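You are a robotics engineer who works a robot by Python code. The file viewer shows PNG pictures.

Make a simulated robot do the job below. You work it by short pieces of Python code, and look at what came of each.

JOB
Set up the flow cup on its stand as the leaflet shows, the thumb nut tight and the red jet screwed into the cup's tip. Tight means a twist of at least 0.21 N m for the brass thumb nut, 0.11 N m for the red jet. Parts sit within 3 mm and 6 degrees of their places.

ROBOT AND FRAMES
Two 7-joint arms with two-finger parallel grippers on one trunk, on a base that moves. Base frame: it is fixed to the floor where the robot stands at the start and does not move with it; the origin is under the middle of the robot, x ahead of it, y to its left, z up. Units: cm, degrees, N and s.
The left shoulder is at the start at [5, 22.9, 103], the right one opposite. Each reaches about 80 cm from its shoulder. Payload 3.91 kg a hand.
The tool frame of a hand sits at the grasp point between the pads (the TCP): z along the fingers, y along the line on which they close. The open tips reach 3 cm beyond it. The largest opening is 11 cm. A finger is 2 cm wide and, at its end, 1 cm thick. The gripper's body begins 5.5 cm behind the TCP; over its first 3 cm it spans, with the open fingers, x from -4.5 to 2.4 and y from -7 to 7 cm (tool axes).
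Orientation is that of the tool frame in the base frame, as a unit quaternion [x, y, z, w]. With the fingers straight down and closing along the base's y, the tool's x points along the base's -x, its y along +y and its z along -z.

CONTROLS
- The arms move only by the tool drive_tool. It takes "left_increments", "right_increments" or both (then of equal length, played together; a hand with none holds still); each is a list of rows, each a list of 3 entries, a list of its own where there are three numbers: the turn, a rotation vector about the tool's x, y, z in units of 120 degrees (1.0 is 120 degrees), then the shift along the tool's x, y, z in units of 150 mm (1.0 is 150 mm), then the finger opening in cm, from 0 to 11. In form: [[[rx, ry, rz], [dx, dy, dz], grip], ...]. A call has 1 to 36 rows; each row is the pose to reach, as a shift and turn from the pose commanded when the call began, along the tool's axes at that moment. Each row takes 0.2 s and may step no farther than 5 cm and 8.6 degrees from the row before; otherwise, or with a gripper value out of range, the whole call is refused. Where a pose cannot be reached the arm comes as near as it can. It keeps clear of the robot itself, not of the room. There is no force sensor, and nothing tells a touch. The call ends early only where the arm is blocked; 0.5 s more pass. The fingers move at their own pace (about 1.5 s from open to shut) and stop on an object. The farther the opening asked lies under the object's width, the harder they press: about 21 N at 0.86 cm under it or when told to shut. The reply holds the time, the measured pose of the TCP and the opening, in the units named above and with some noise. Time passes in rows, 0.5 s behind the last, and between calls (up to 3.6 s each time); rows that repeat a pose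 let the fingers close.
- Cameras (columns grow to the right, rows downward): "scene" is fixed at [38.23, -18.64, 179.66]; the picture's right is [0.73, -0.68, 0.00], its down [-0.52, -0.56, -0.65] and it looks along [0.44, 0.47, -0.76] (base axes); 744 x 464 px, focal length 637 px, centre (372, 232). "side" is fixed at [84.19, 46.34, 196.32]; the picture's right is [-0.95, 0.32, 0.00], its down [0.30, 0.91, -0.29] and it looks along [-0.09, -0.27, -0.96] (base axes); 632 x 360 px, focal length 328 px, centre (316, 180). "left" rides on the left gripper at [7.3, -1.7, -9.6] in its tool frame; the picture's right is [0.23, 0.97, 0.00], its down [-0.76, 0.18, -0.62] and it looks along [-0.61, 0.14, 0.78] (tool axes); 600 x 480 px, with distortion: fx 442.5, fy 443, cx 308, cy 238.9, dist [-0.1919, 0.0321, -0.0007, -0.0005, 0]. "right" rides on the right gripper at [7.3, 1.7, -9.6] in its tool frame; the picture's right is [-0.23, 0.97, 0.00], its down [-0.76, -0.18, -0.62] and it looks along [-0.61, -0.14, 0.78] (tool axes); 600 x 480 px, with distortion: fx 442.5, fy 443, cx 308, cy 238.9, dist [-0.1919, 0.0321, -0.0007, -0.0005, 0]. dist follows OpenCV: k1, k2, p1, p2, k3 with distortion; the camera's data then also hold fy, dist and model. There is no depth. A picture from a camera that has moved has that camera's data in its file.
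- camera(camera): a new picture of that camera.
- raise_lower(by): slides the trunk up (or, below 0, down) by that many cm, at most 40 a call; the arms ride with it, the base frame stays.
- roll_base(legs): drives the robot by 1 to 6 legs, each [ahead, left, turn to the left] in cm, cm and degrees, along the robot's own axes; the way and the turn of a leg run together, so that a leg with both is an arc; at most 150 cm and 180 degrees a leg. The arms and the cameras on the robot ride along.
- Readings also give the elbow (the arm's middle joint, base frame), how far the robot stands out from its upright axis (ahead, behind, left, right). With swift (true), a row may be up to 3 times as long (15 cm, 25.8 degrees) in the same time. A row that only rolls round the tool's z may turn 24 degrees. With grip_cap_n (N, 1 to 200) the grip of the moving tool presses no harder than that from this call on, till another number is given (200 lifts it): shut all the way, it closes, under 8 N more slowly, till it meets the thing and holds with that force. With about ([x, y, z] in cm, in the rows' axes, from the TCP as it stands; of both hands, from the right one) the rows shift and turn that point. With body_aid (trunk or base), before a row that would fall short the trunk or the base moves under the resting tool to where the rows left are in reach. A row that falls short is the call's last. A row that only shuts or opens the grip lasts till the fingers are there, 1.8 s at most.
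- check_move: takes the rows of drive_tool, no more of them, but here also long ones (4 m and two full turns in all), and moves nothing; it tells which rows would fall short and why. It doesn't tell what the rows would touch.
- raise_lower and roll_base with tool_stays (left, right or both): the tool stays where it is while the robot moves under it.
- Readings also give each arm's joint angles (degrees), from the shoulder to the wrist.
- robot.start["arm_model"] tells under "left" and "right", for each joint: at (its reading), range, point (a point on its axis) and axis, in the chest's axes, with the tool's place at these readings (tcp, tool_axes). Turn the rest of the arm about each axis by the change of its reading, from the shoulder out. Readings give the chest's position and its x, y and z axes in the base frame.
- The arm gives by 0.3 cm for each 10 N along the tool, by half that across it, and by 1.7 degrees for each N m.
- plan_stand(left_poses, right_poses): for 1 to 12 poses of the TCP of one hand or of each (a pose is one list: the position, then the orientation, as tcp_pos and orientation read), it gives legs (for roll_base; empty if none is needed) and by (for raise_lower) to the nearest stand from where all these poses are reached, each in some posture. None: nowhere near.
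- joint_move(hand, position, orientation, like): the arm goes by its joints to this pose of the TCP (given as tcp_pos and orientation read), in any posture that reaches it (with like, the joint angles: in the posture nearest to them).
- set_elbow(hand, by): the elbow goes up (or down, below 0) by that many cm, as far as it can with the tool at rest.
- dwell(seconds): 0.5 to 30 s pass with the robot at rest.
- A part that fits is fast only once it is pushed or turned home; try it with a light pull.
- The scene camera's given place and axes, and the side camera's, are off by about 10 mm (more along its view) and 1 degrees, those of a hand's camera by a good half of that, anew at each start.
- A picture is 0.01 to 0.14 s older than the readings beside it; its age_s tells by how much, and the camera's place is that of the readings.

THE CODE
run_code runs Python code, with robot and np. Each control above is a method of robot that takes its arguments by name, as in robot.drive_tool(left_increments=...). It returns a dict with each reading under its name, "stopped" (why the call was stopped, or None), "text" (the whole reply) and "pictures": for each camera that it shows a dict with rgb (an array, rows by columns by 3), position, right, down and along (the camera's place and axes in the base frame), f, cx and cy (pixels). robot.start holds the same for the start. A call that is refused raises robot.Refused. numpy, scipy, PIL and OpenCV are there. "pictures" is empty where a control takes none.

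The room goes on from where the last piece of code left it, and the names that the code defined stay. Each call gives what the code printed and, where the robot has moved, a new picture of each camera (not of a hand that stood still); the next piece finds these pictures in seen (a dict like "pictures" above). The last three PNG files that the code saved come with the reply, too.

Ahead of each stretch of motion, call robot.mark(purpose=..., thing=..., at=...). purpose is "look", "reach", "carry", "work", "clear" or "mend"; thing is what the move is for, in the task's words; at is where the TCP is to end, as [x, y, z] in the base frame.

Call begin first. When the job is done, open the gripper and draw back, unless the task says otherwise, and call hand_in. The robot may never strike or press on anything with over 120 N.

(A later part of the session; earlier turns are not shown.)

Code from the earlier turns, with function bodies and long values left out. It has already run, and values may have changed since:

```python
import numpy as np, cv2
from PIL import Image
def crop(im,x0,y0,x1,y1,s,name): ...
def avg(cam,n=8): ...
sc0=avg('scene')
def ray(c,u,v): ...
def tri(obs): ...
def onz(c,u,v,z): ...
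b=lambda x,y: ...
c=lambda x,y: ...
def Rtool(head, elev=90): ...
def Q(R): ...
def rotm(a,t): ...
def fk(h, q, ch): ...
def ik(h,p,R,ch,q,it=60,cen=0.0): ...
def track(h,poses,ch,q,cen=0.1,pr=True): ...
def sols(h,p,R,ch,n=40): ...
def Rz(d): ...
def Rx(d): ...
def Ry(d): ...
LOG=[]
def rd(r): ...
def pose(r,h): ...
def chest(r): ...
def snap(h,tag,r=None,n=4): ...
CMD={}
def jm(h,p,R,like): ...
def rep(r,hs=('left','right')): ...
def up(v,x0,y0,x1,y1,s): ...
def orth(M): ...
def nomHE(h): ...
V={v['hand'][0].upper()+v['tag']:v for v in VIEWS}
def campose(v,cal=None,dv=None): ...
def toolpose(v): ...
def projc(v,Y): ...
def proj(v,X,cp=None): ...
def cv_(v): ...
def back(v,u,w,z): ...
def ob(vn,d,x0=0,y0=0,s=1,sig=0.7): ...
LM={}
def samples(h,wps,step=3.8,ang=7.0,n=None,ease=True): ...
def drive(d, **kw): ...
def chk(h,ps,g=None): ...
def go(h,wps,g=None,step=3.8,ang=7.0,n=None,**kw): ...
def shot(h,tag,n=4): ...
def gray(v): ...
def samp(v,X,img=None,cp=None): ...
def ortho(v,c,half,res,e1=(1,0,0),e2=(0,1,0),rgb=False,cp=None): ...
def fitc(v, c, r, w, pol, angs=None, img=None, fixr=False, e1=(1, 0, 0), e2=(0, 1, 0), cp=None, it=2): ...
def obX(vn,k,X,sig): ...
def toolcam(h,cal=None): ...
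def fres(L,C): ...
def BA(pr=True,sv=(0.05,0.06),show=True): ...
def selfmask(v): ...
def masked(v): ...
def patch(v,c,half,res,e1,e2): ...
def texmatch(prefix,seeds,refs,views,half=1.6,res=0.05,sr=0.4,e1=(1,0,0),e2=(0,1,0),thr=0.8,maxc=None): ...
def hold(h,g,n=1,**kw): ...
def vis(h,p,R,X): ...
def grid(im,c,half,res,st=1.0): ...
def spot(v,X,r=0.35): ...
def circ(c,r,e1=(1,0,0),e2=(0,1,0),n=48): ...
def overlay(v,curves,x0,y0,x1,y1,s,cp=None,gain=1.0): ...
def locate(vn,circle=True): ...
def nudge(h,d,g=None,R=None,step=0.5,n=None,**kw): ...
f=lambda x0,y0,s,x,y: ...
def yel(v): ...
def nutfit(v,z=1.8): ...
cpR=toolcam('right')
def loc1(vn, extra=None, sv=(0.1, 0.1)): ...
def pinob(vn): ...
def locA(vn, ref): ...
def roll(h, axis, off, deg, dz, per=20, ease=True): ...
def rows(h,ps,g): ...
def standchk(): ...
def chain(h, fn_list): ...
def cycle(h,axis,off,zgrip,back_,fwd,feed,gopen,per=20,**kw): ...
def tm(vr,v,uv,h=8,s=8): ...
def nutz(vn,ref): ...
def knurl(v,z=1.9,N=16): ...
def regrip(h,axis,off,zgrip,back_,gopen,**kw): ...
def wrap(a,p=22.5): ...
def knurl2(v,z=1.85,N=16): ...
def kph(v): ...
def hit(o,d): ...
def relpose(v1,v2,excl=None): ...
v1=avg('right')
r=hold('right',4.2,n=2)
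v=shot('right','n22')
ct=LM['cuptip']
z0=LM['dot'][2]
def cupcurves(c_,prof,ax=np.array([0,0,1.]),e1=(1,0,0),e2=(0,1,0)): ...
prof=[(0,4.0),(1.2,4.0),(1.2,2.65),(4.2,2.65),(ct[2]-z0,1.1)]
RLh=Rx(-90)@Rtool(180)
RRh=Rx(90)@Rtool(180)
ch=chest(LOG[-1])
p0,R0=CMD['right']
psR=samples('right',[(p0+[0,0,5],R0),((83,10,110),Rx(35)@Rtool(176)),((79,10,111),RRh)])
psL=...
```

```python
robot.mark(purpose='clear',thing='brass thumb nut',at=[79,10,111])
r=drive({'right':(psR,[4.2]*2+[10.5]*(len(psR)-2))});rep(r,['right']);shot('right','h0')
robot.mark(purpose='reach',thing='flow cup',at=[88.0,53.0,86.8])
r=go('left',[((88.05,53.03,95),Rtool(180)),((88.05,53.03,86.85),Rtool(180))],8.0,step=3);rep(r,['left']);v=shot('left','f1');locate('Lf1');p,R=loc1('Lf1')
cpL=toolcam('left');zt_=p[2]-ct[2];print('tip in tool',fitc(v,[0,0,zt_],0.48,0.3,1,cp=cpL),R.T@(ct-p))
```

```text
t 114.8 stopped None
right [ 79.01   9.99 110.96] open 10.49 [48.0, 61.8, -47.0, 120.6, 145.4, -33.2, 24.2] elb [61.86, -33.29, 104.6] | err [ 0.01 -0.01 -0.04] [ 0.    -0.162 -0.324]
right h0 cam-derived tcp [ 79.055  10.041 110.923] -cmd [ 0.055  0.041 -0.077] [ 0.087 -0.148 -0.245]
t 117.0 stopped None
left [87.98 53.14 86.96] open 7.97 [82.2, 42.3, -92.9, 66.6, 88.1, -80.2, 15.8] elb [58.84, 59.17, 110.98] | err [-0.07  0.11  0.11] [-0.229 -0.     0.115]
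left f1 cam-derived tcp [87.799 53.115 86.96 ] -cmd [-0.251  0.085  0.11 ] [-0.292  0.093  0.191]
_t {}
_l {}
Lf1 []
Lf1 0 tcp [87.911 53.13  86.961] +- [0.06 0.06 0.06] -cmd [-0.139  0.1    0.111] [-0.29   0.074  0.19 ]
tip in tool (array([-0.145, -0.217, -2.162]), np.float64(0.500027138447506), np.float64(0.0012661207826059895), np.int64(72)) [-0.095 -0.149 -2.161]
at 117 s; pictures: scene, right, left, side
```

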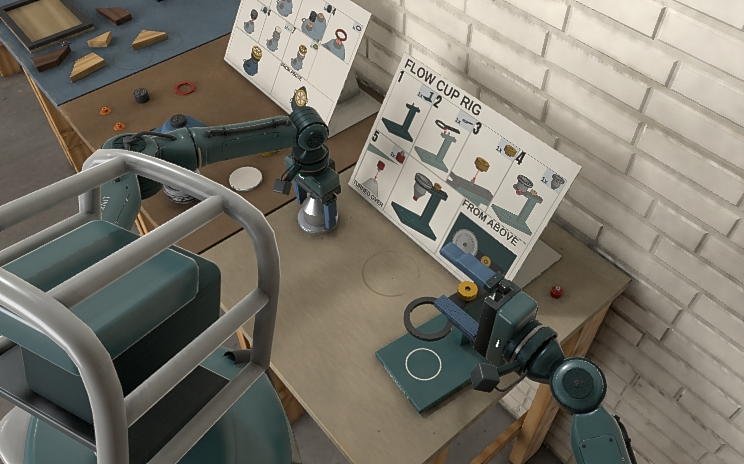

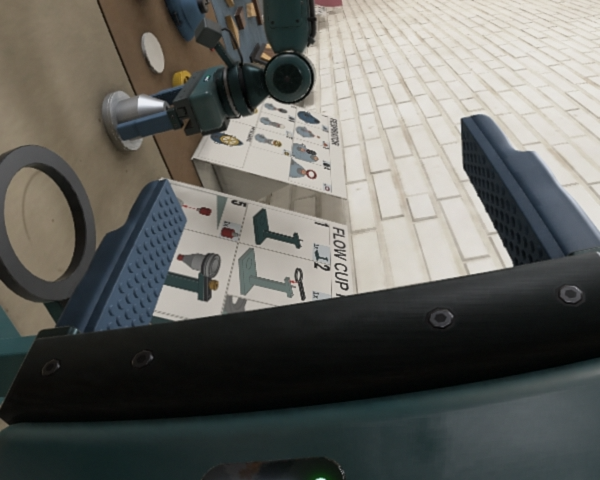

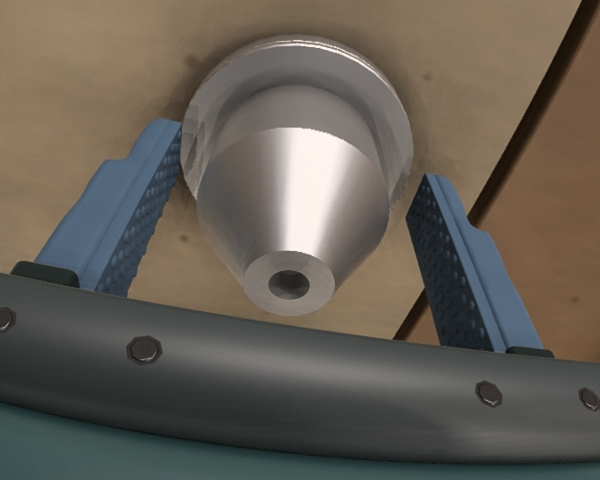

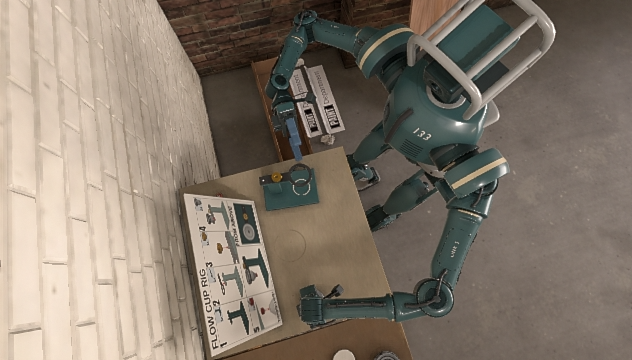

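```python
p0,R0=CMD['left'];p1=p0+R0@np.array([-0.1,-0.17,0.05])
r=drive({'left':([(p1,R0)]*4,0.0)});rep(r,['left']);v=shot('left','f2');print(fitc(v,[0,0,-2.22],0.5,0.3,1,cp=cpL))
robot.mark(purpose='carry',thing='flow cup',at=[79,25,111])
r=go('left',[(p1+[0,0,4],R0)],0.0,step=1.6);rep(r,['left']);v=shot('left','f3');a=fitc(v,[0,0,-2.22],0.5,0.3,1,cp=cpL);print(a)
prof=[(0,4.1),(1.25,4.1),(1.25,2.78),(4.35,2.78),(7.24,1.1)]
Image.fromarray(overlay(v,cupcurves(a[0]+[0,0,7.24],prof,ax=np.array([0,0,-1.])),160,20,450,330,3.6,cp=cpL)).save('a.png')
```

```text
t 118.2 stopped None
left [88.06 53.15 86.75] open 5.49 [82.0, 41.8, -92.8, 66.1, 88.0, -80.1, 15.8] elb [59.22, 59.52, 111.32] | err [-0.09  0.29 -0.05] [-0.229 -0.     0.115]
left f2 cam-derived tcp [88.    53.203 86.873] -cmd [-0.15   0.343  0.073] [-0.134  0.026  0.202]
(array([-0.042,  0.005, -2.22 ]), np.float64(0.5037904734162302), np.float64(0.00033180775830149445), np.int64(72))
t 119.4 stopped None
left [88.24 52.83 90.89] open 5.49 [85.4, 42.6, -91.1, 68.1, 88.7, -84.8, 16.7] elb [59.04, 59.57, 112.6] | err [ 0.09 -0.03  0.09] [-0.229  0.115  0.115]
left f3 cam-derived tcp [88.194 52.841 90.776] -cmd [ 0.044 -0.019 -0.024] [-0.185  0.065  0.174]
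(array([-0.043,  0.005, -2.22 ]), np.float64(0.503859074966523), np.float64(0.0002534971974996747), np.int64(72))
at 119 s; pictures: scene, left, side, a.png
```

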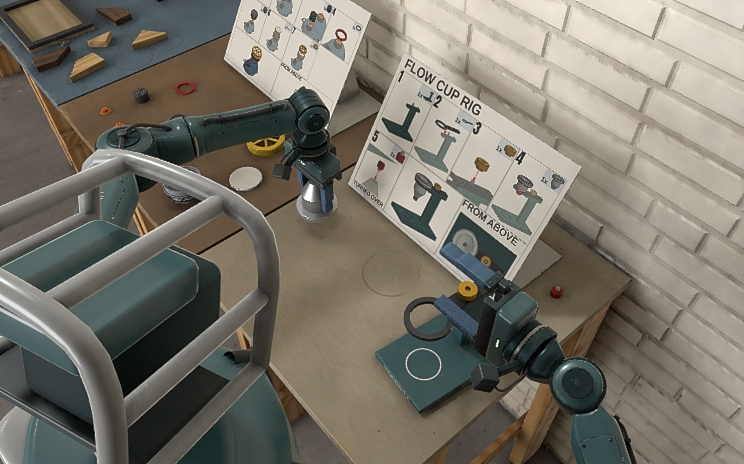

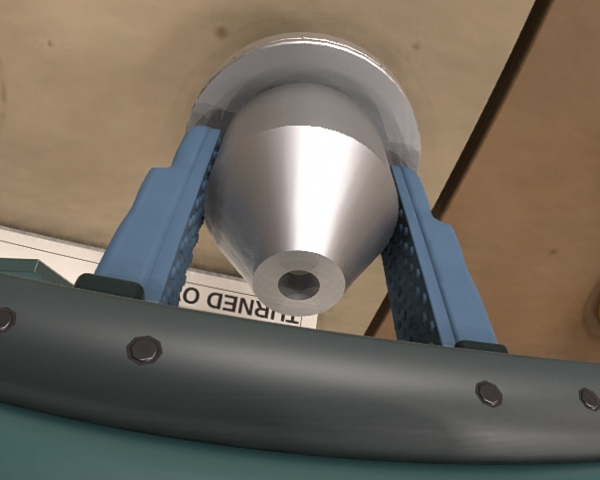

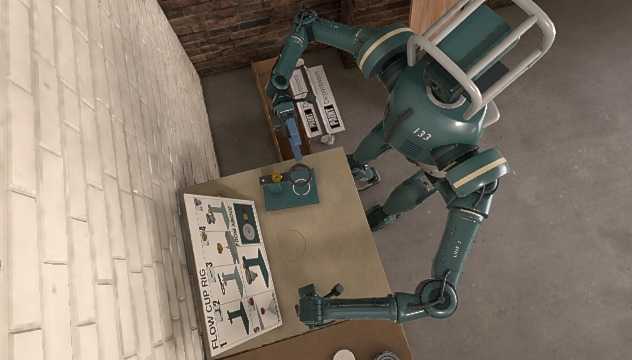

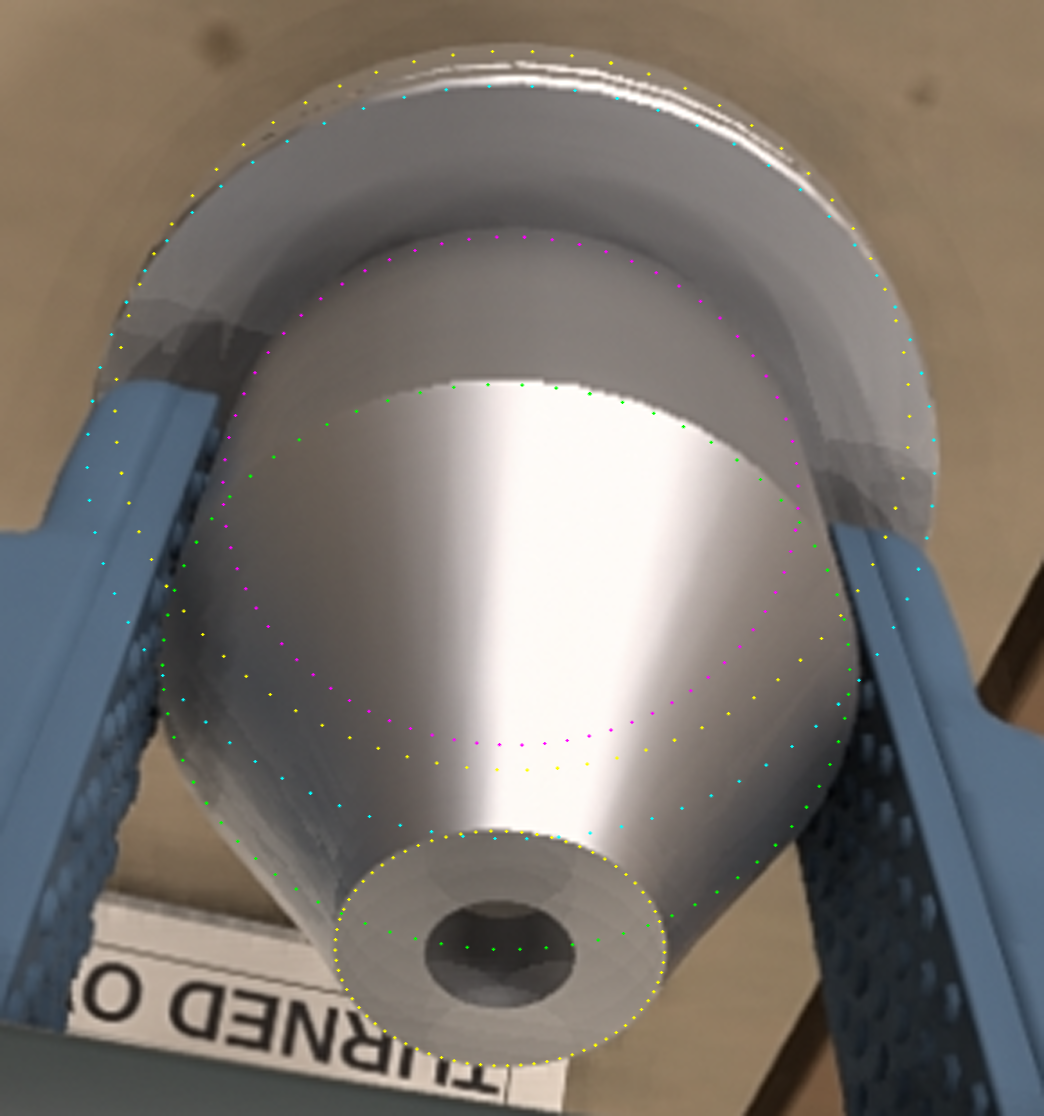

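```python
ps=samples('left',[((87,50,98),Rx(-10)@Rtool(180)),((82,38,109),Rx(-55)@Rtool(180)),((79,26,111),RLh),((79,20,111),RLh)],step=3.2,ang=6);print(len(ps),chk('left',ps))
r=drive({'left':(ps,0.0)});rep(r);v=shot('left','g1');print(fitc(v,[0,0,-2.22],0.5,0.3,1,cp=cpL));w=shot('right','h1')
p,R=toolpose(v);pr,Rr=toolpose(w);rim=Rr.T@(p+R@np.array([-0.04,0,5.02])-pr);print('rim in R tool',rim)
prof=[(0,4.15),(1.25,4.15),(0,2.5)]
Image.fromarray(overlay(w,cupcurves(rim,prof),130,0,510,300,3.2,cp=cpR)).save('a.png')
```

```text
20 every row is in reach
t 123.8 stopped None
left [ 79.06  20.19 110.83] open 5.49 [58.3, 38.8, -54.7, 103.1, 141.4, -48.4, 24.8] elb [57.38, 57.81, 102.39] | err [ 0.06  0.19 -0.17] [0.243 0.081 0.081]
right [ 79.08  10.05 111.05] open 10.49 [46.2, 61.1, -45.2, 120.5, 143.7, -33.8, 25.2] elb [62.14, -32.86, 104.27] | err [0.08 0.05 0.05] [ 0.    -0.162 -0.324]
left g1 cam-derived tcp [ 78.994  20.049 110.884] -cmd [-0.006  0.049 -0.116] [0.078 0.183 0.055]
(array([-0.044,  0.005, -2.22 ]), np.float64(0.5031889383913567), np.float64(0.00028711696866406955), np.int64(72))
right h1 cam-derived tcp [ 79.044  10.058 110.97 ] -cmd [ 0.044  0.058 -0.03 ] [-0.077 -0.179 -0.233]
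rim in R tool [ 0.026 -0.087  4.971]
at 124 s; pictures: scene, left, side, a.png
```

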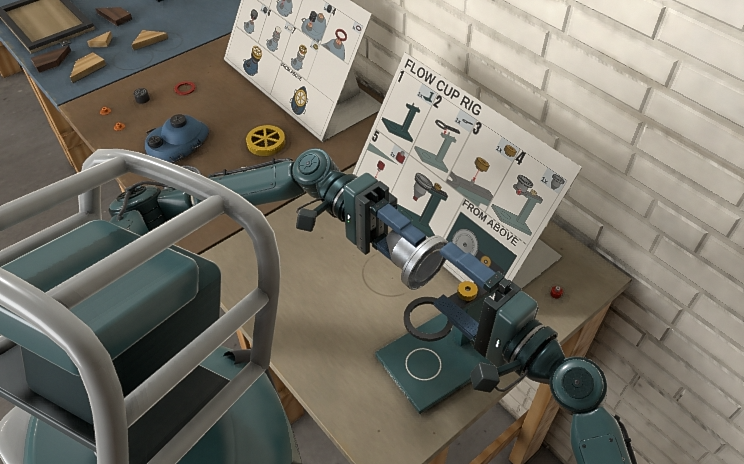

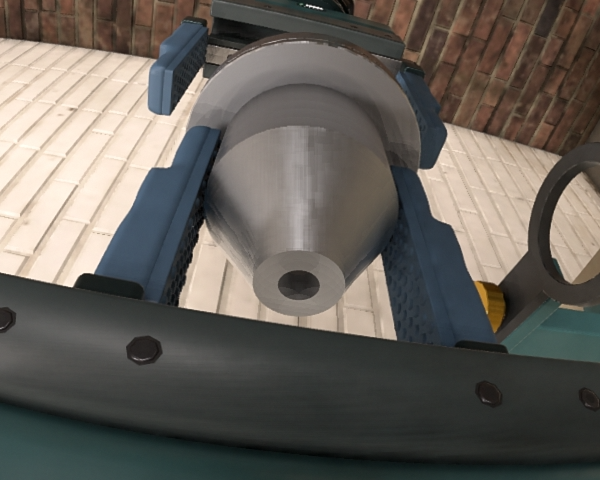

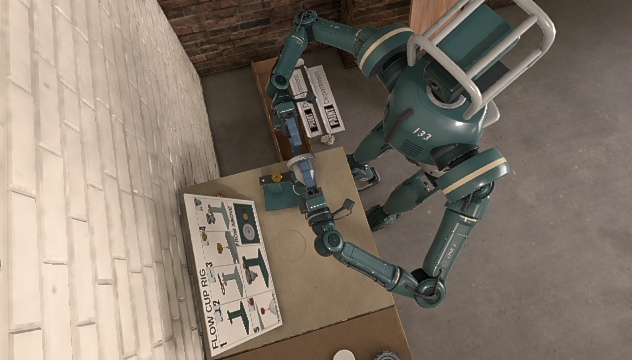

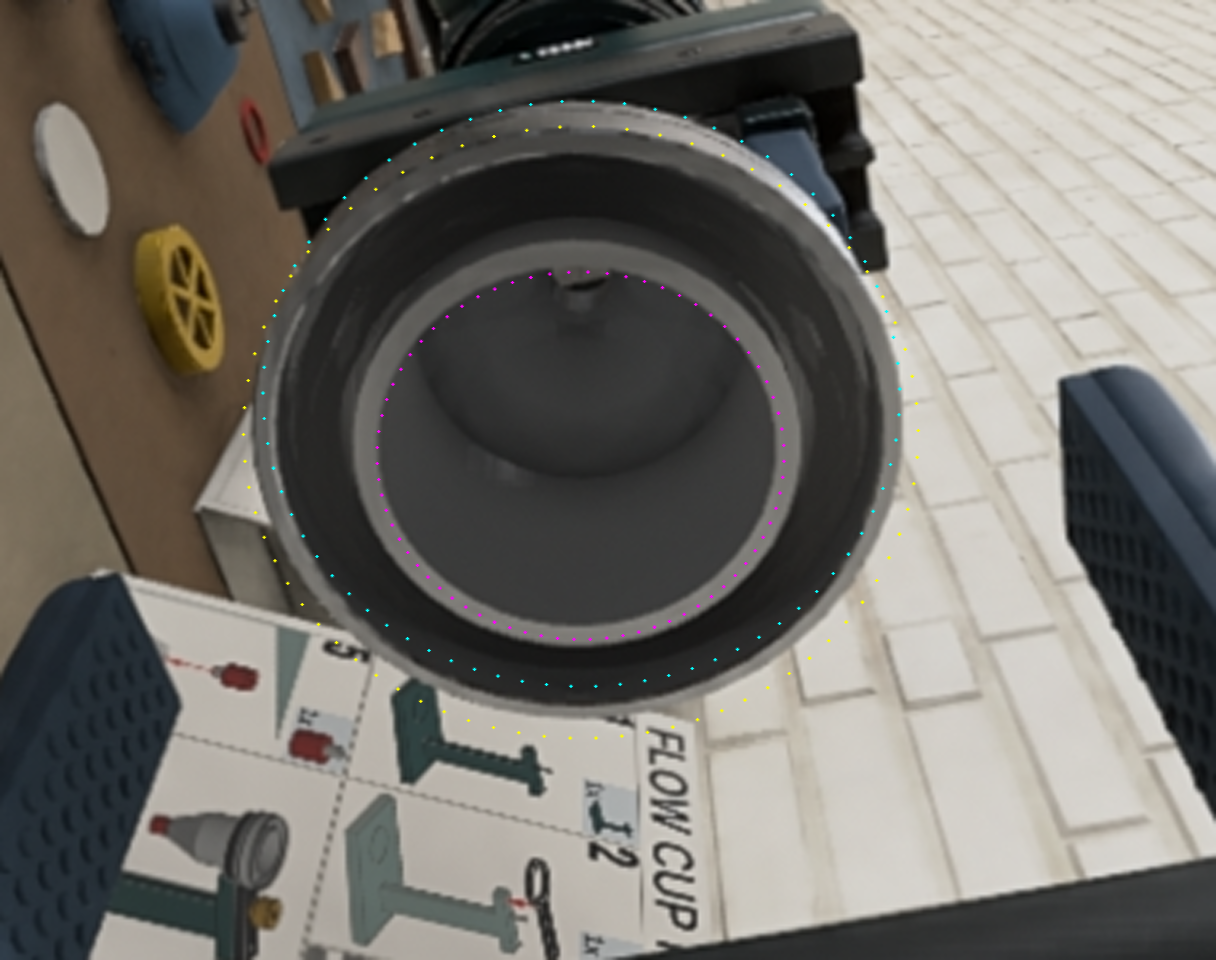

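```python
r=nudge('left',[0,-2.95,0.08],g=0.0,step=1.0);rep(r);v=shot('left','g2');w=shot('right','h2')
p,R=toolpose(v);pr,Rr=toolpose(w);rim2=Rr.T@(p+R@np.array([-0.04,0,5.02])-pr);print('rim in R tool',rim2)
for vv,rr in((V['Rh1'],rim),(w,rim2)):
    print('inner in',fitc(vv,rr,2.46,0.15,1,cp=cpR),'\n inner out',fitc(vv,rr,2.75,0.15,-1,cp=cpR),'\n wall in',fitc(vv,rr,3.75,0.2,1,cp=cpR))
prof=[(0,4.0),(1.25,4.1),(0,2.5),(0,2.78)]
Image.fromarray(overlay(w,cupcurves(rim2,prof),130,30,510,330,3.2,cp=cpR)).save('a.png')
Image.fromarray(up(v,130,0,480,220,4)).save('b.png')
s=avg('scene');crop(s['rgb'],380,210,490,320,9,'c.png')
```

```text
t 125.1 stopped None
left [ 78.95  16.85 111.13] open 5.49 [59.9, 35.0, -57.1, 103.7, 138.1, -44.3, 27.5] elb [58.62, 56.54, 102.52] | err [-0.05 -0.2   0.05] [0.243 0.162 0.162]
right [ 79.08  10.05 111.04] open 10.49 [46.2, 61.1, -45.2, 120.5, 143.7, -33.8, 25.2] elb [62.14, -32.86, 104.27] | err [0.08 0.05 0.04] [-0.162 -0.162 -0.324]
left g2 cam-derived tcp [ 78.917  16.733 111.196] -cmd [-0.083 -0.317  0.116] [0.14  0.162 0.071]
right h2 cam-derived tcp [ 79.045  10.057 110.968] -cmd [ 0.045  0.057 -0.032] [-0.085 -0.172 -0.24 ]
rim in R tool [0.088 0.218 1.656]
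inner in (array([ 0.168, -0.101,  4.971]), np.float64(2.4330100440686113), np.float64(0.004715184203894163), np.int64(72)) 
 inner out (array([ 0.164, -0.101,  4.971]), np.float64(2.7386400023926556), np.float64(0.004077808695777563), np.int64(72)) 
 wall in (array([ 0.15 , -0.076,  4.971]), np.float64(3.719982187617339), np.float64(0.008904679457855114), np.int64(72))
inner in (array([0.095, 0.149, 1.656]), np.float64(2.5362210206941844), np.float64(0.08073129522919831), np.int64(66)) 
 inner out (array([0.265, 0.135, 1.656]), np.float64(2.752573265824047), np.float64(0.03814201671637596), np.int64(63)) 
 wall in (array([0.341, 0.277, 1.656]), np.float64(3.7549363496489043), np.float64(0.02223203907240512), np.int64(68))
at 125 s; pictures: scene, left, side, a.png, b.png, c.png
```

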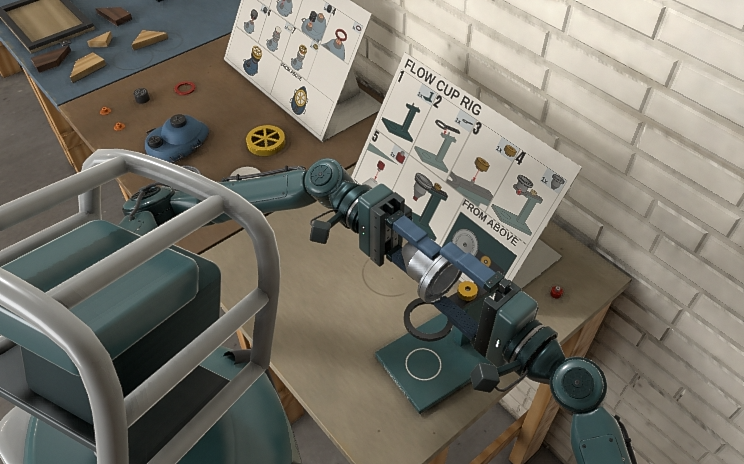

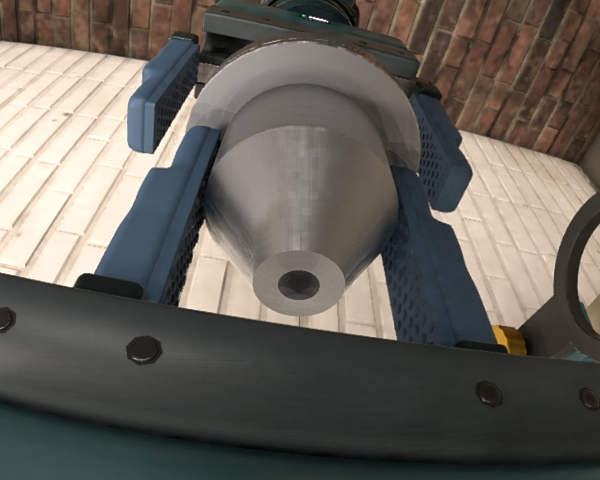

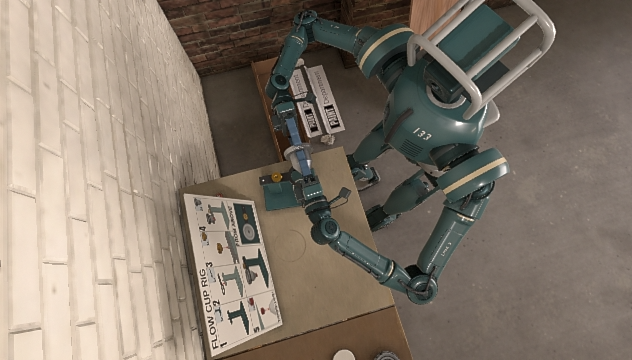

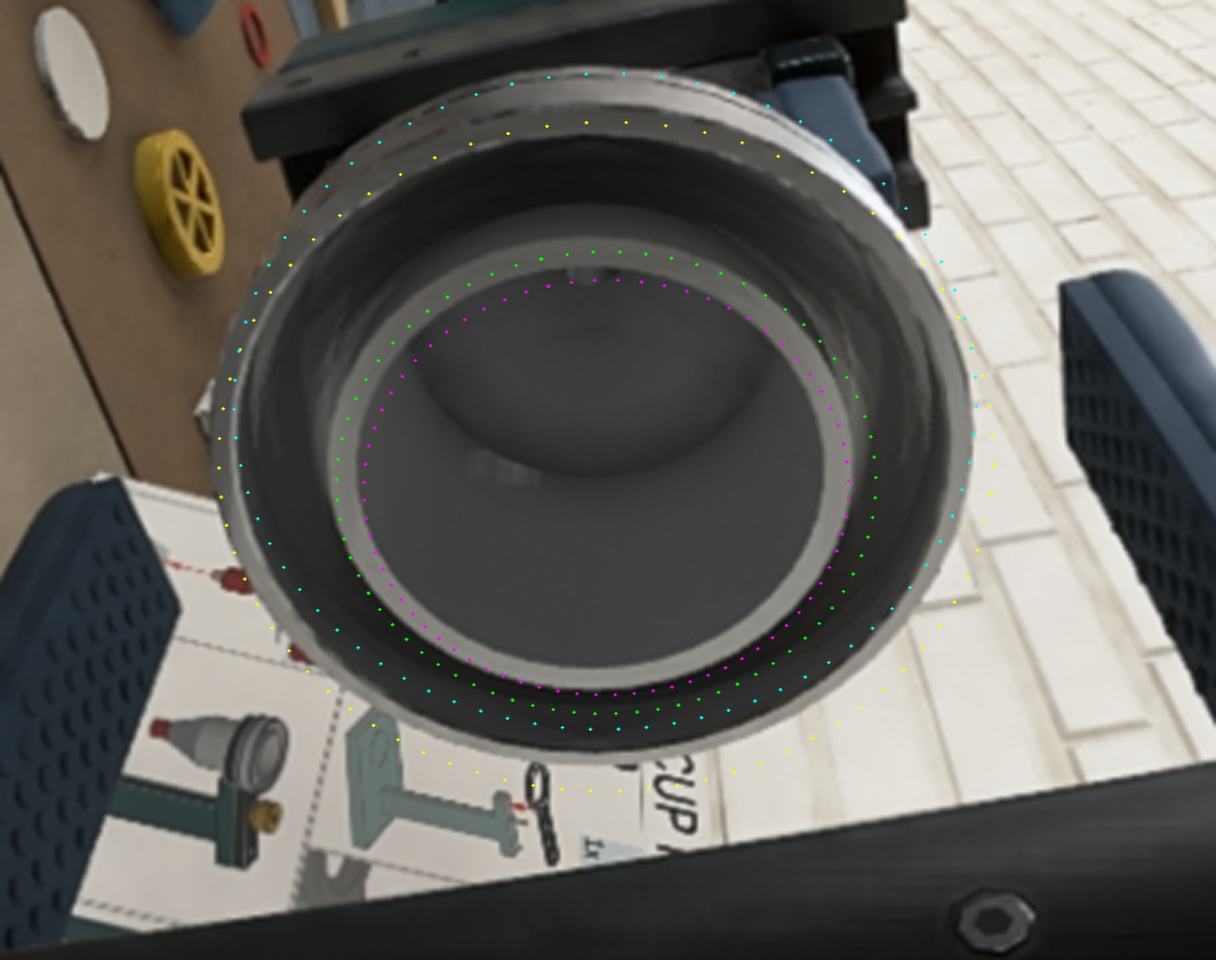

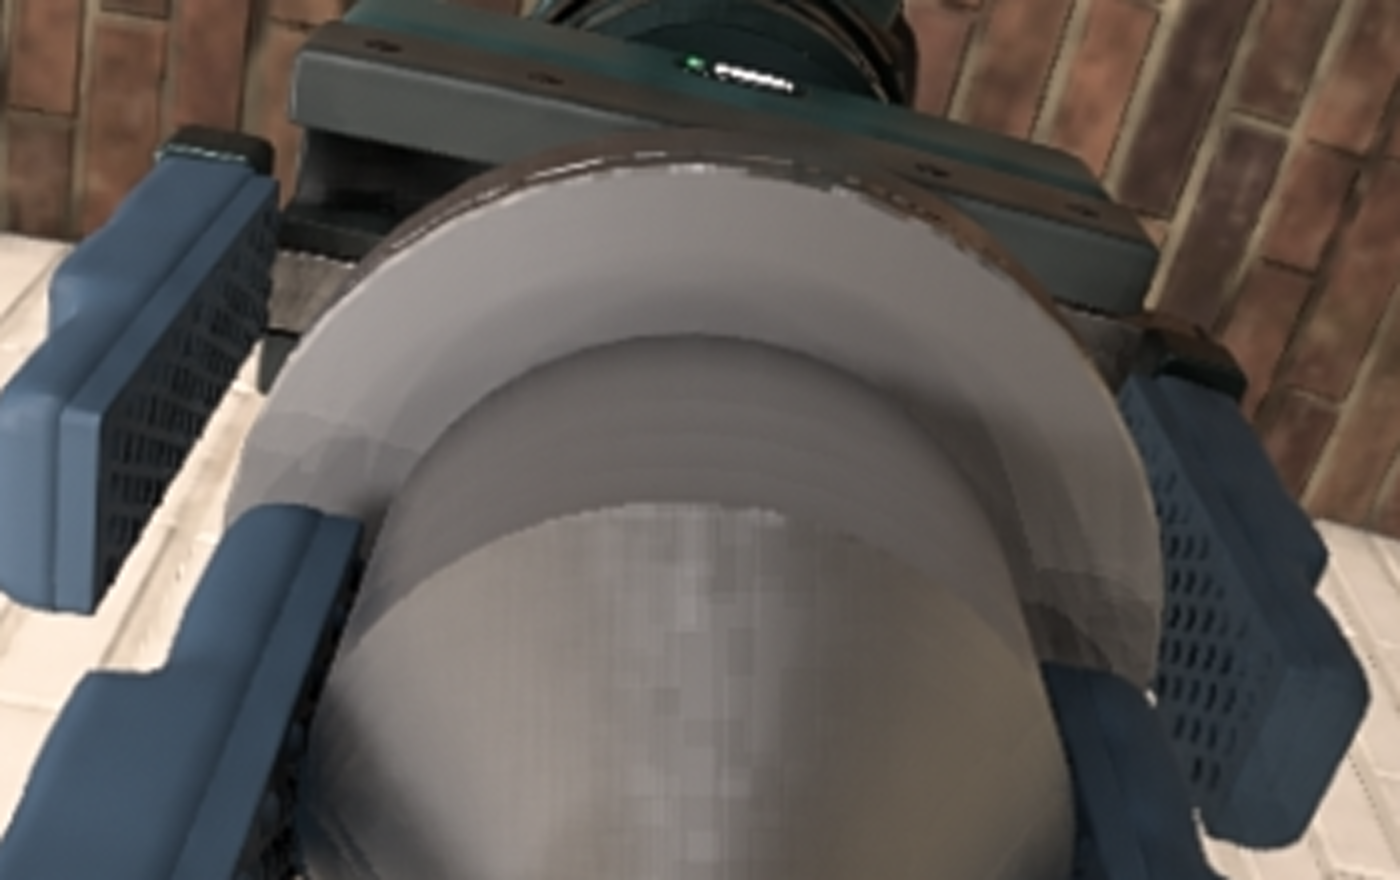

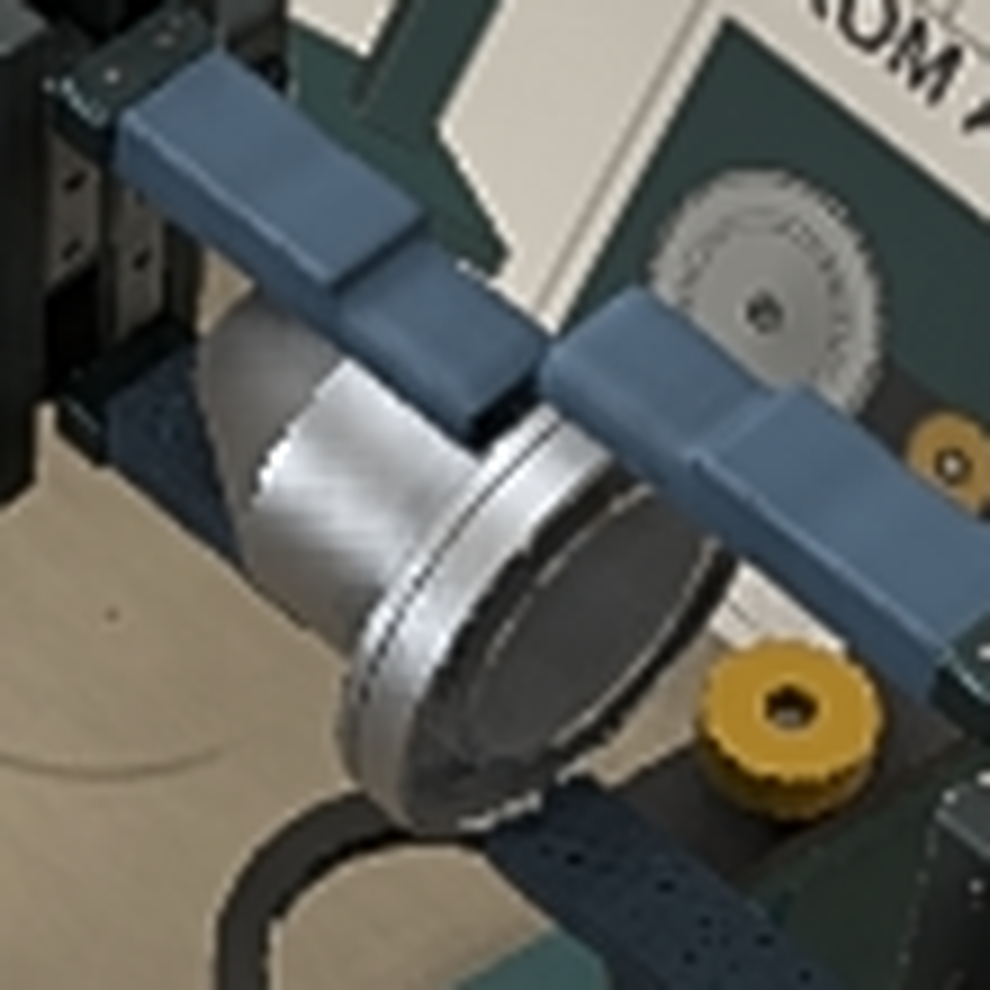

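```python
def rimfit(v,c0,pr=False):
    c0=np.array(c0,float);a=fitc(v,c0,2.44,0.25,1,cp=cpR,it=3);b_=fitc(v,a[0],2.74,0.12,-1,cp=cpR);c_=fitc(v,a[0],3.72,0.15,1,cp=cpR)
    if pr:print(a[:3],b_[:3],c_[:3])
    return (a[0]+b_[0])/2,(a[1]+b_[1])/2
for dz in(0,0.15,0.3,0.45):
    a=rimfit(V['Rh1'],[0.16-dz/2,-0.1,4.97+dz]);b_=rimfit(V['Rh2'],[0.3-dz*.6,0.05,1.65+dz],dz==0);print(dz,a,b_)
# R fingertips seen from the left camera
v=V['Lg2'];pL,RL=toolpose(v);pr,Rr=toolpose(V['Rh2'])
cs=[pr+Rr@np.array([x,y*(10.49/2+0.09),3.02]) for x in(.96,-.96) for y in(1,-1)]
print(proj(v,cs).round(1),f(130,0,4,102,412),f(130,0,4,95,612))
X=back_=None
o,d=ray(cv_(v),*f(130,0,4,102,412));ol,dl=Rr.T@(o-pr),Rr.T@d;print('front corner in R tool at x=.96',ol+dl*(0.96-ol[0])/dl[0])
o,d=ray(cv_(v),*f(130,0,4,95,612));ol,dl=Rr.T@(o-pr),Rr.T@d;print('rear corner in R tool at x=-.96',ol+dl*(-0.96-ol[0])/dl[0])
```

```text
(array([0.38 , 0.118, 1.65 ]), np.float64(2.378636356552908), np.float64(0.0004986822293646664)) (array([0.375, 0.117, 1.65 ]), np.float64(2.6762744006285266), np.float64(0.003972210795109898)) (array([0.364, 0.141, 1.65 ]), np.float64(3.640056253923334), np.float64(0.009748052169452182))
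0 (array([ 0.167, -0.101,  4.97 ]), np.float64(2.5852582184503556)) (array([0.377, 0.117, 1.65 ]), np.float64(2.5274553785907172))
0.15 (array([ 0.095, -0.119,  5.12 ]), np.float64(2.6098375157510194)) (array([0.289, 0.097, 1.8  ]), np.float64(2.5579098643253877))
0.3 (array([ 0.024, -0.137,  5.27 ]), np.float64(2.6344912615142877)) (array([0.201, 0.077, 1.95 ]), np.float64(2.588451345196286))
0.45 (array([-0.048, -0.154,  5.42 ]), np.float64(2.6590313134773176)) (array([0.113, 0.057, 2.1  ]), np.float64(2.618892284106056))
[[154.9 112.5]
 [457.4 176.4]
 [152.8 162.4]
 [436.6 218.1]] (155.0, 102.5) (153.25, 152.5)
front corner in R tool at x=.96 [0.96  5.55  2.261]
rear corner in R tool at x=-.96 [-0.96   5.509  2.353]
at 125 s; pictures: none, as the robot has not moved
```

```python
print({k:V[k]['age_s'] for k in('Lg1','Rh1','Lg2','Rh2')})
v=shot('left','g3');w=shot('right','h3');print(v['age_s'],w['age_s'])
for dz in(0,0.3,0.6):print(rimfit(w,[0.3-dz*.6,0.05,1.65+dz]))
print(tm(V['Lg2'],v,(155,103),8,15),tm(V['Lg2'],V['Lg1'],(155,103),6,40))
Image.fromarray(np.vstack([up(V['Lg1'],130,0,480,160,3),up(v,130,0,480,220,3)])).save('a.png')
v=V['Lg1'];pr,Rr=toolpose(V['Rh1']);print(proj(v,[pr+Rr@np.array([x,(10.49/2+0.09),3.02]) for x in(.96,-.96)]))
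```

```text
{'Lg1': 0.126, 'Rh1': 0.119, 'Lg2': 0.097, 'Rh2': 0.123}
left g3 cam-derived tcp [ 78.917  16.733 111.196] -cmd [-0.083 -0.317  0.116] [0.14  0.162 0.071]
right h3 cam-derived tcp [ 79.045  10.057 110.968] -cmd [ 0.045  0.057 -0.032] [-0.085 -0.172 -0.24 ]
0.097 0.123
(array([0.377, 0.117, 1.65 ]), np.float64(2.5274657841360897))
(array([0.201, 0.077, 1.95 ]), np.float64(2.5884783120644754))
(array([0.024, 0.037, 2.25 ]), np.float64(2.6494721439820577))
(array([154.999, 103.   ]), np.float32(0.99985594)) (array([172.928,  70.12 ]), np.float32(0.9872144))
[[171.562  75.616]
 [168.313 119.916]]
at 125 s; pictures: a.png
```

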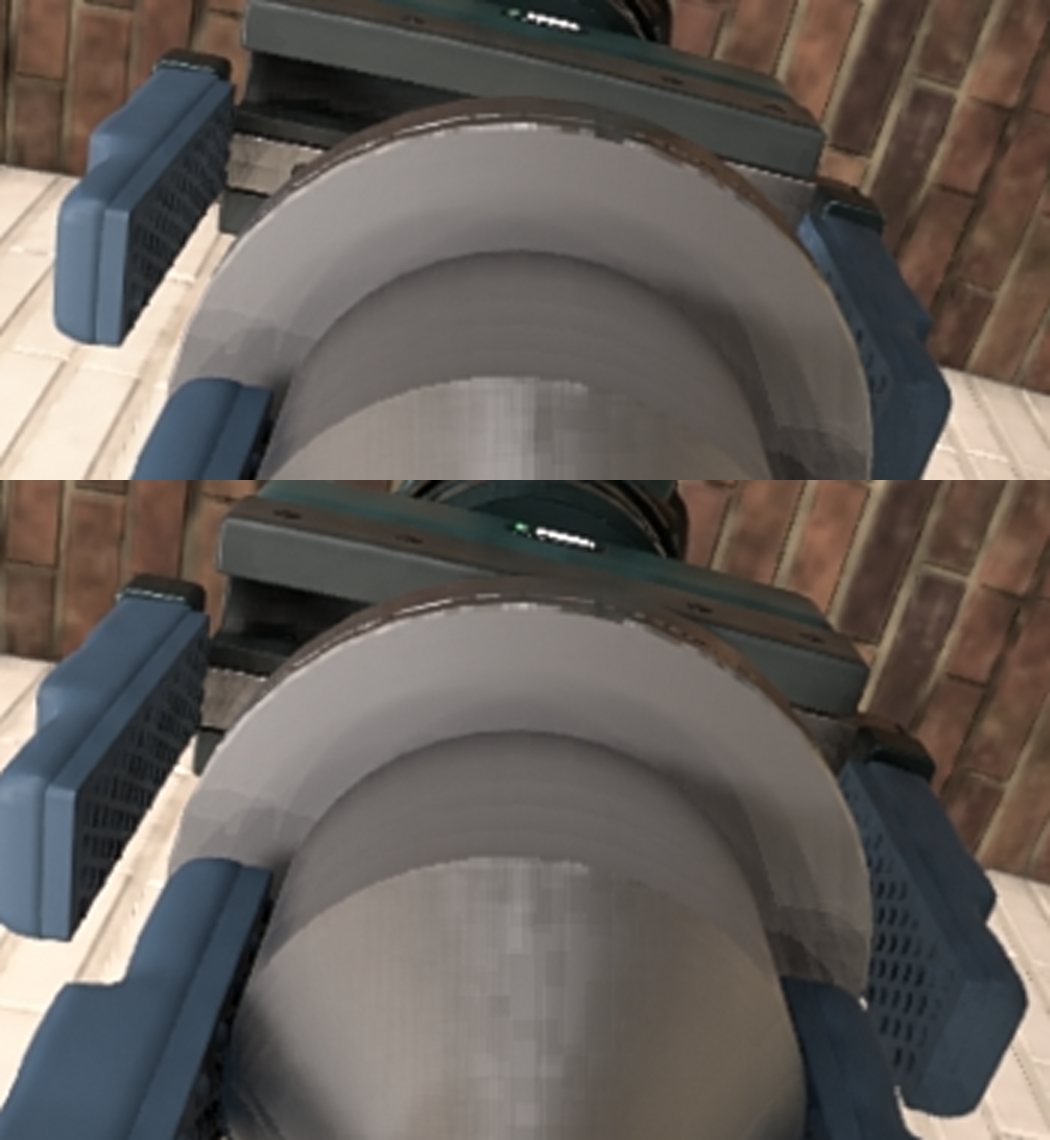

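```python
r=rd(robot.dwell(seconds=0.6));rep(r);v=shot('left','g4');w=shot('right','h4')
p,R=toolpose(v);pr,Rr=toolpose(w);print('rim by readings',Rr.T@(p+R@np.array([-0.04,0,5.02])-pr))
for dz in(0,0.3,0.6):print(rimfit(w,[0.3-dz*.6,0.05,1.65+dz]))
print(tm(V['Lg2'],v,(155,103),8,15),proj(v,[pr+Rr@np.array([.96,(10.49/2+0.09),3.02])]))
```

```text
t 125.7 stopped None
left [ 79.    16.85 111.08] open 5.49 [59.8, 35.0, -57.1, 103.6, 138.1, -44.3, 27.5] elb [58.83, 56.2, 102.3] | err [ 0.  -0.2  0. ] [0.243 0.081 0.081]
right [ 79.09  10.05 111.04] open 10.49 [46.2, 61.1, -45.2, 120.5, 143.7, -33.8, 25.2] elb [62.14, -32.86, 104.27] | err [0.09 0.05 0.04] [-0.162 -0.162 -0.324]
left g4 cam-derived tcp [ 78.958  16.734 111.145] -cmd [-0.042 -0.316  0.065] [0.159 0.145 0.075]
right h4 cam-derived tcp [ 79.045  10.057 110.967] -cmd [ 0.045  0.057 -0.033] [-0.083 -0.166 -0.242]
rim by readings [0.047 0.166 1.657]
(array([0.326, 0.118, 1.65 ]), np.float64(2.54387659949431))
(array([0.149, 0.078, 1.95 ]), np.float64(2.6048447470892233))
(array([-0.029,  0.038,  2.25 ]), np.float64(2.6667506145011597))
(array([154.067, 102.889]), np.float32(0.9972587)) [[153.386 111.119]]
at 126 s; pictures: scene, side
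```

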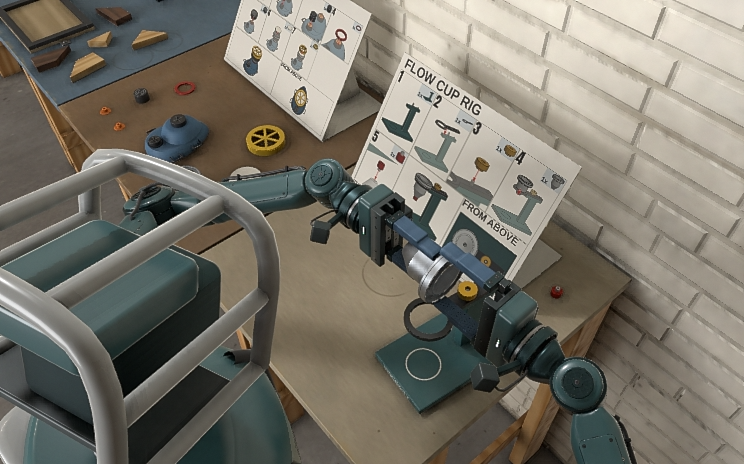

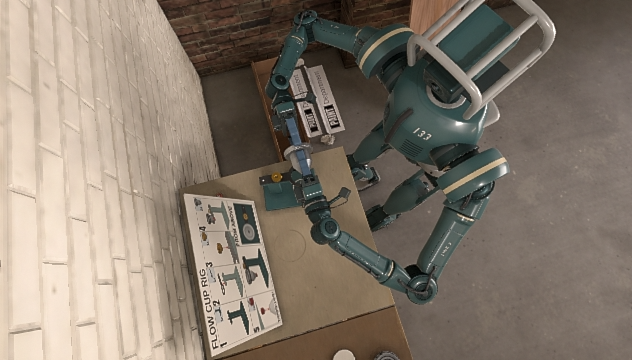

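```python
robot.mark(purpose='reach',thing='flow cup',at=[79,10,111])
p1=CMD['left'][0]+[0,-0.2,-0.03]
r=drive({'left':([(p1,RLh)]*6,0.0),'right':([CMD['right']]*6,[10.5]+[0.0]*5)});rep(r);v=shot('left','g5');w=shot('right','h5')
def rimpose(v,z0=2.0):
    c_=np.array([0,0,z0])
    for _ in range(3):
        c_,rm=rimfit(v,c_);o=cpR[0];c_=o+(c_-o)*2.65/rm
    return c_.round(3)
print(rimpose(w),fitc(v,[0,0,-2.22],0.5,0.3,1,cp=cpL)[0])
```

```text
t 127.4 stopped None
left [ 79.09  16.69 111.08] open 5.49 [59.9, 34.8, -57.2, 103.6, 137.9, -44.1, 27.6] elb [58.89, 56.33, 102.49] | err [ 0.09 -0.16  0.03] [0.243 0.162 0.162]
right [ 79.1   10.05 111.04] open 8.0 [46.2, 61.1, -45.1, 120.4, 143.7, -33.9, 25.2] elb [62.14, -32.86, 104.27] | err [0.1  0.05 0.04] [ 0.    -0.162 -0.324]
left g5 cam-derived tcp [ 78.87   16.758 110.922] -cmd [-0.13  -0.092 -0.128] [0.182 0.214 0.098]
right h5 cam-derived tcp [ 79.06   10.051 110.962] -cmd [ 0.06   0.051 -0.038] [-0.062 -0.173 -0.21 ]
[ 0.023 -0.01   2.004] [-0.044  0.005 -2.22 ]
at 127 s; pictures: scene, right, side
```

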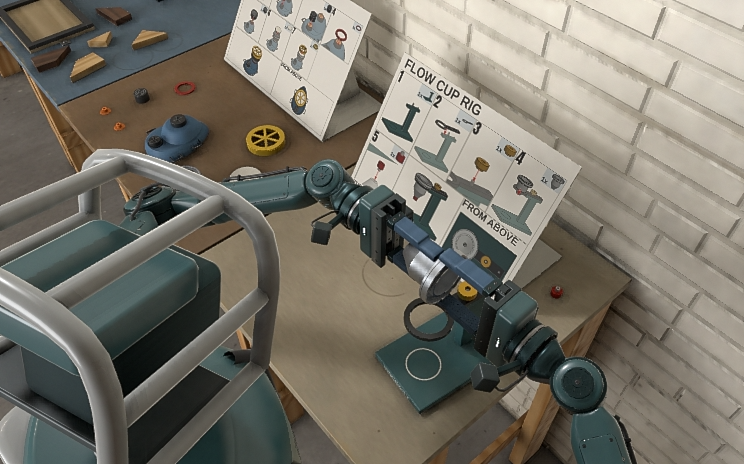

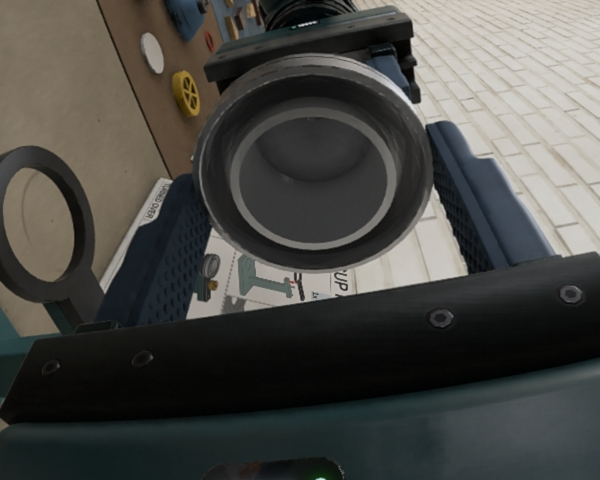

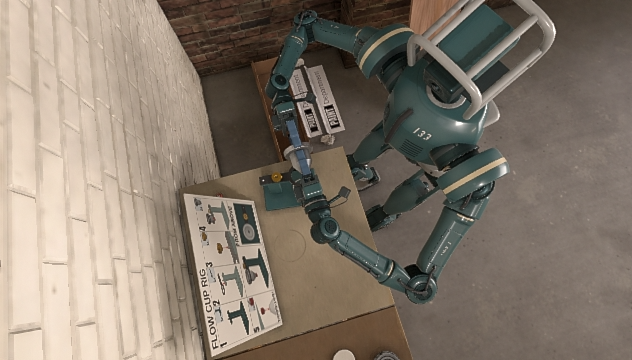

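```python
robot.mark(purpose='clear',thing='flow cup',at=[77,34,103])
r=hold('left',7.2,n=2);rep(r);w=shot('right','h6');print(rimpose(w),fitc(w,[0,0,2.0],3.8,0.15,1,cp=cpR))
for n in('Rn5','Rn10'):V[n].pop('gm',None)
ob('Rn10',{'jet':(63.7,184.6)},sig=0.7)
def jetcurves(c_,r=1.05,hb=1.35,ht=1.96,rn=0.45): return [circ(c_+np.array([0,0,z_]),r_,n=36) for z_,r_ in((0,r),(hb,r),(ht,rn),(hb,rn))]
jb=np.r_[LM['jet'][:2],LM['dot'][2]];print(LM['jet'])
ims=[]
for n in('Rn1','Lb2','Rn5','Rn10'):
    u=proj(V[n],jb+[0,0,1]).astype(int);hw=22 if n!='Rn5' else 28;im=overlay(V[n],jetcurves(jb),u[0]-hw,u[1]-hw,u[0]+hw,u[1]+hw,616/2/hw,gain=1.4);ims.append(im)
Image.fromarray(np.vstack([np.hstack(ims[:2]),np.hstack(ims[2:])])).save('a.png')
```

```text
t 128.4 stopped None
left [ 79.1   16.69 111.06] open 7.2 [59.5, 34.6, -56.9, 103.5, 138.0, -44.1, 26.9] elb [58.61, 56.17, 101.87] | err [ 0.1  -0.16  0.01] [-0.162 -0.243  0.081]
right [ 79.11  10.04 111.  ] open 8.0 [46.3, 61.2, -45.3, 120.4, 143.6, -33.9, 25.3] elb [62.14, -32.86, 104.27] | err [0.11 0.04 0.  ] [-0.162 -0.    -0.324]
right h6 cam-derived tcp [ 79.074  10.092 110.925] -cmd [ 0.074  0.092 -0.075] [-0.188 -0.125 -0.178]
[ 0.023 -0.01   2.004] (array([0.006, 0.004, 2.   ]), np.float64(3.8145368611403776), np.float64(0.009536591876347034), np.int64(72))
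[108.613   9.073  83.844]
at 128 s; pictures: scene, left, side, a.png
```

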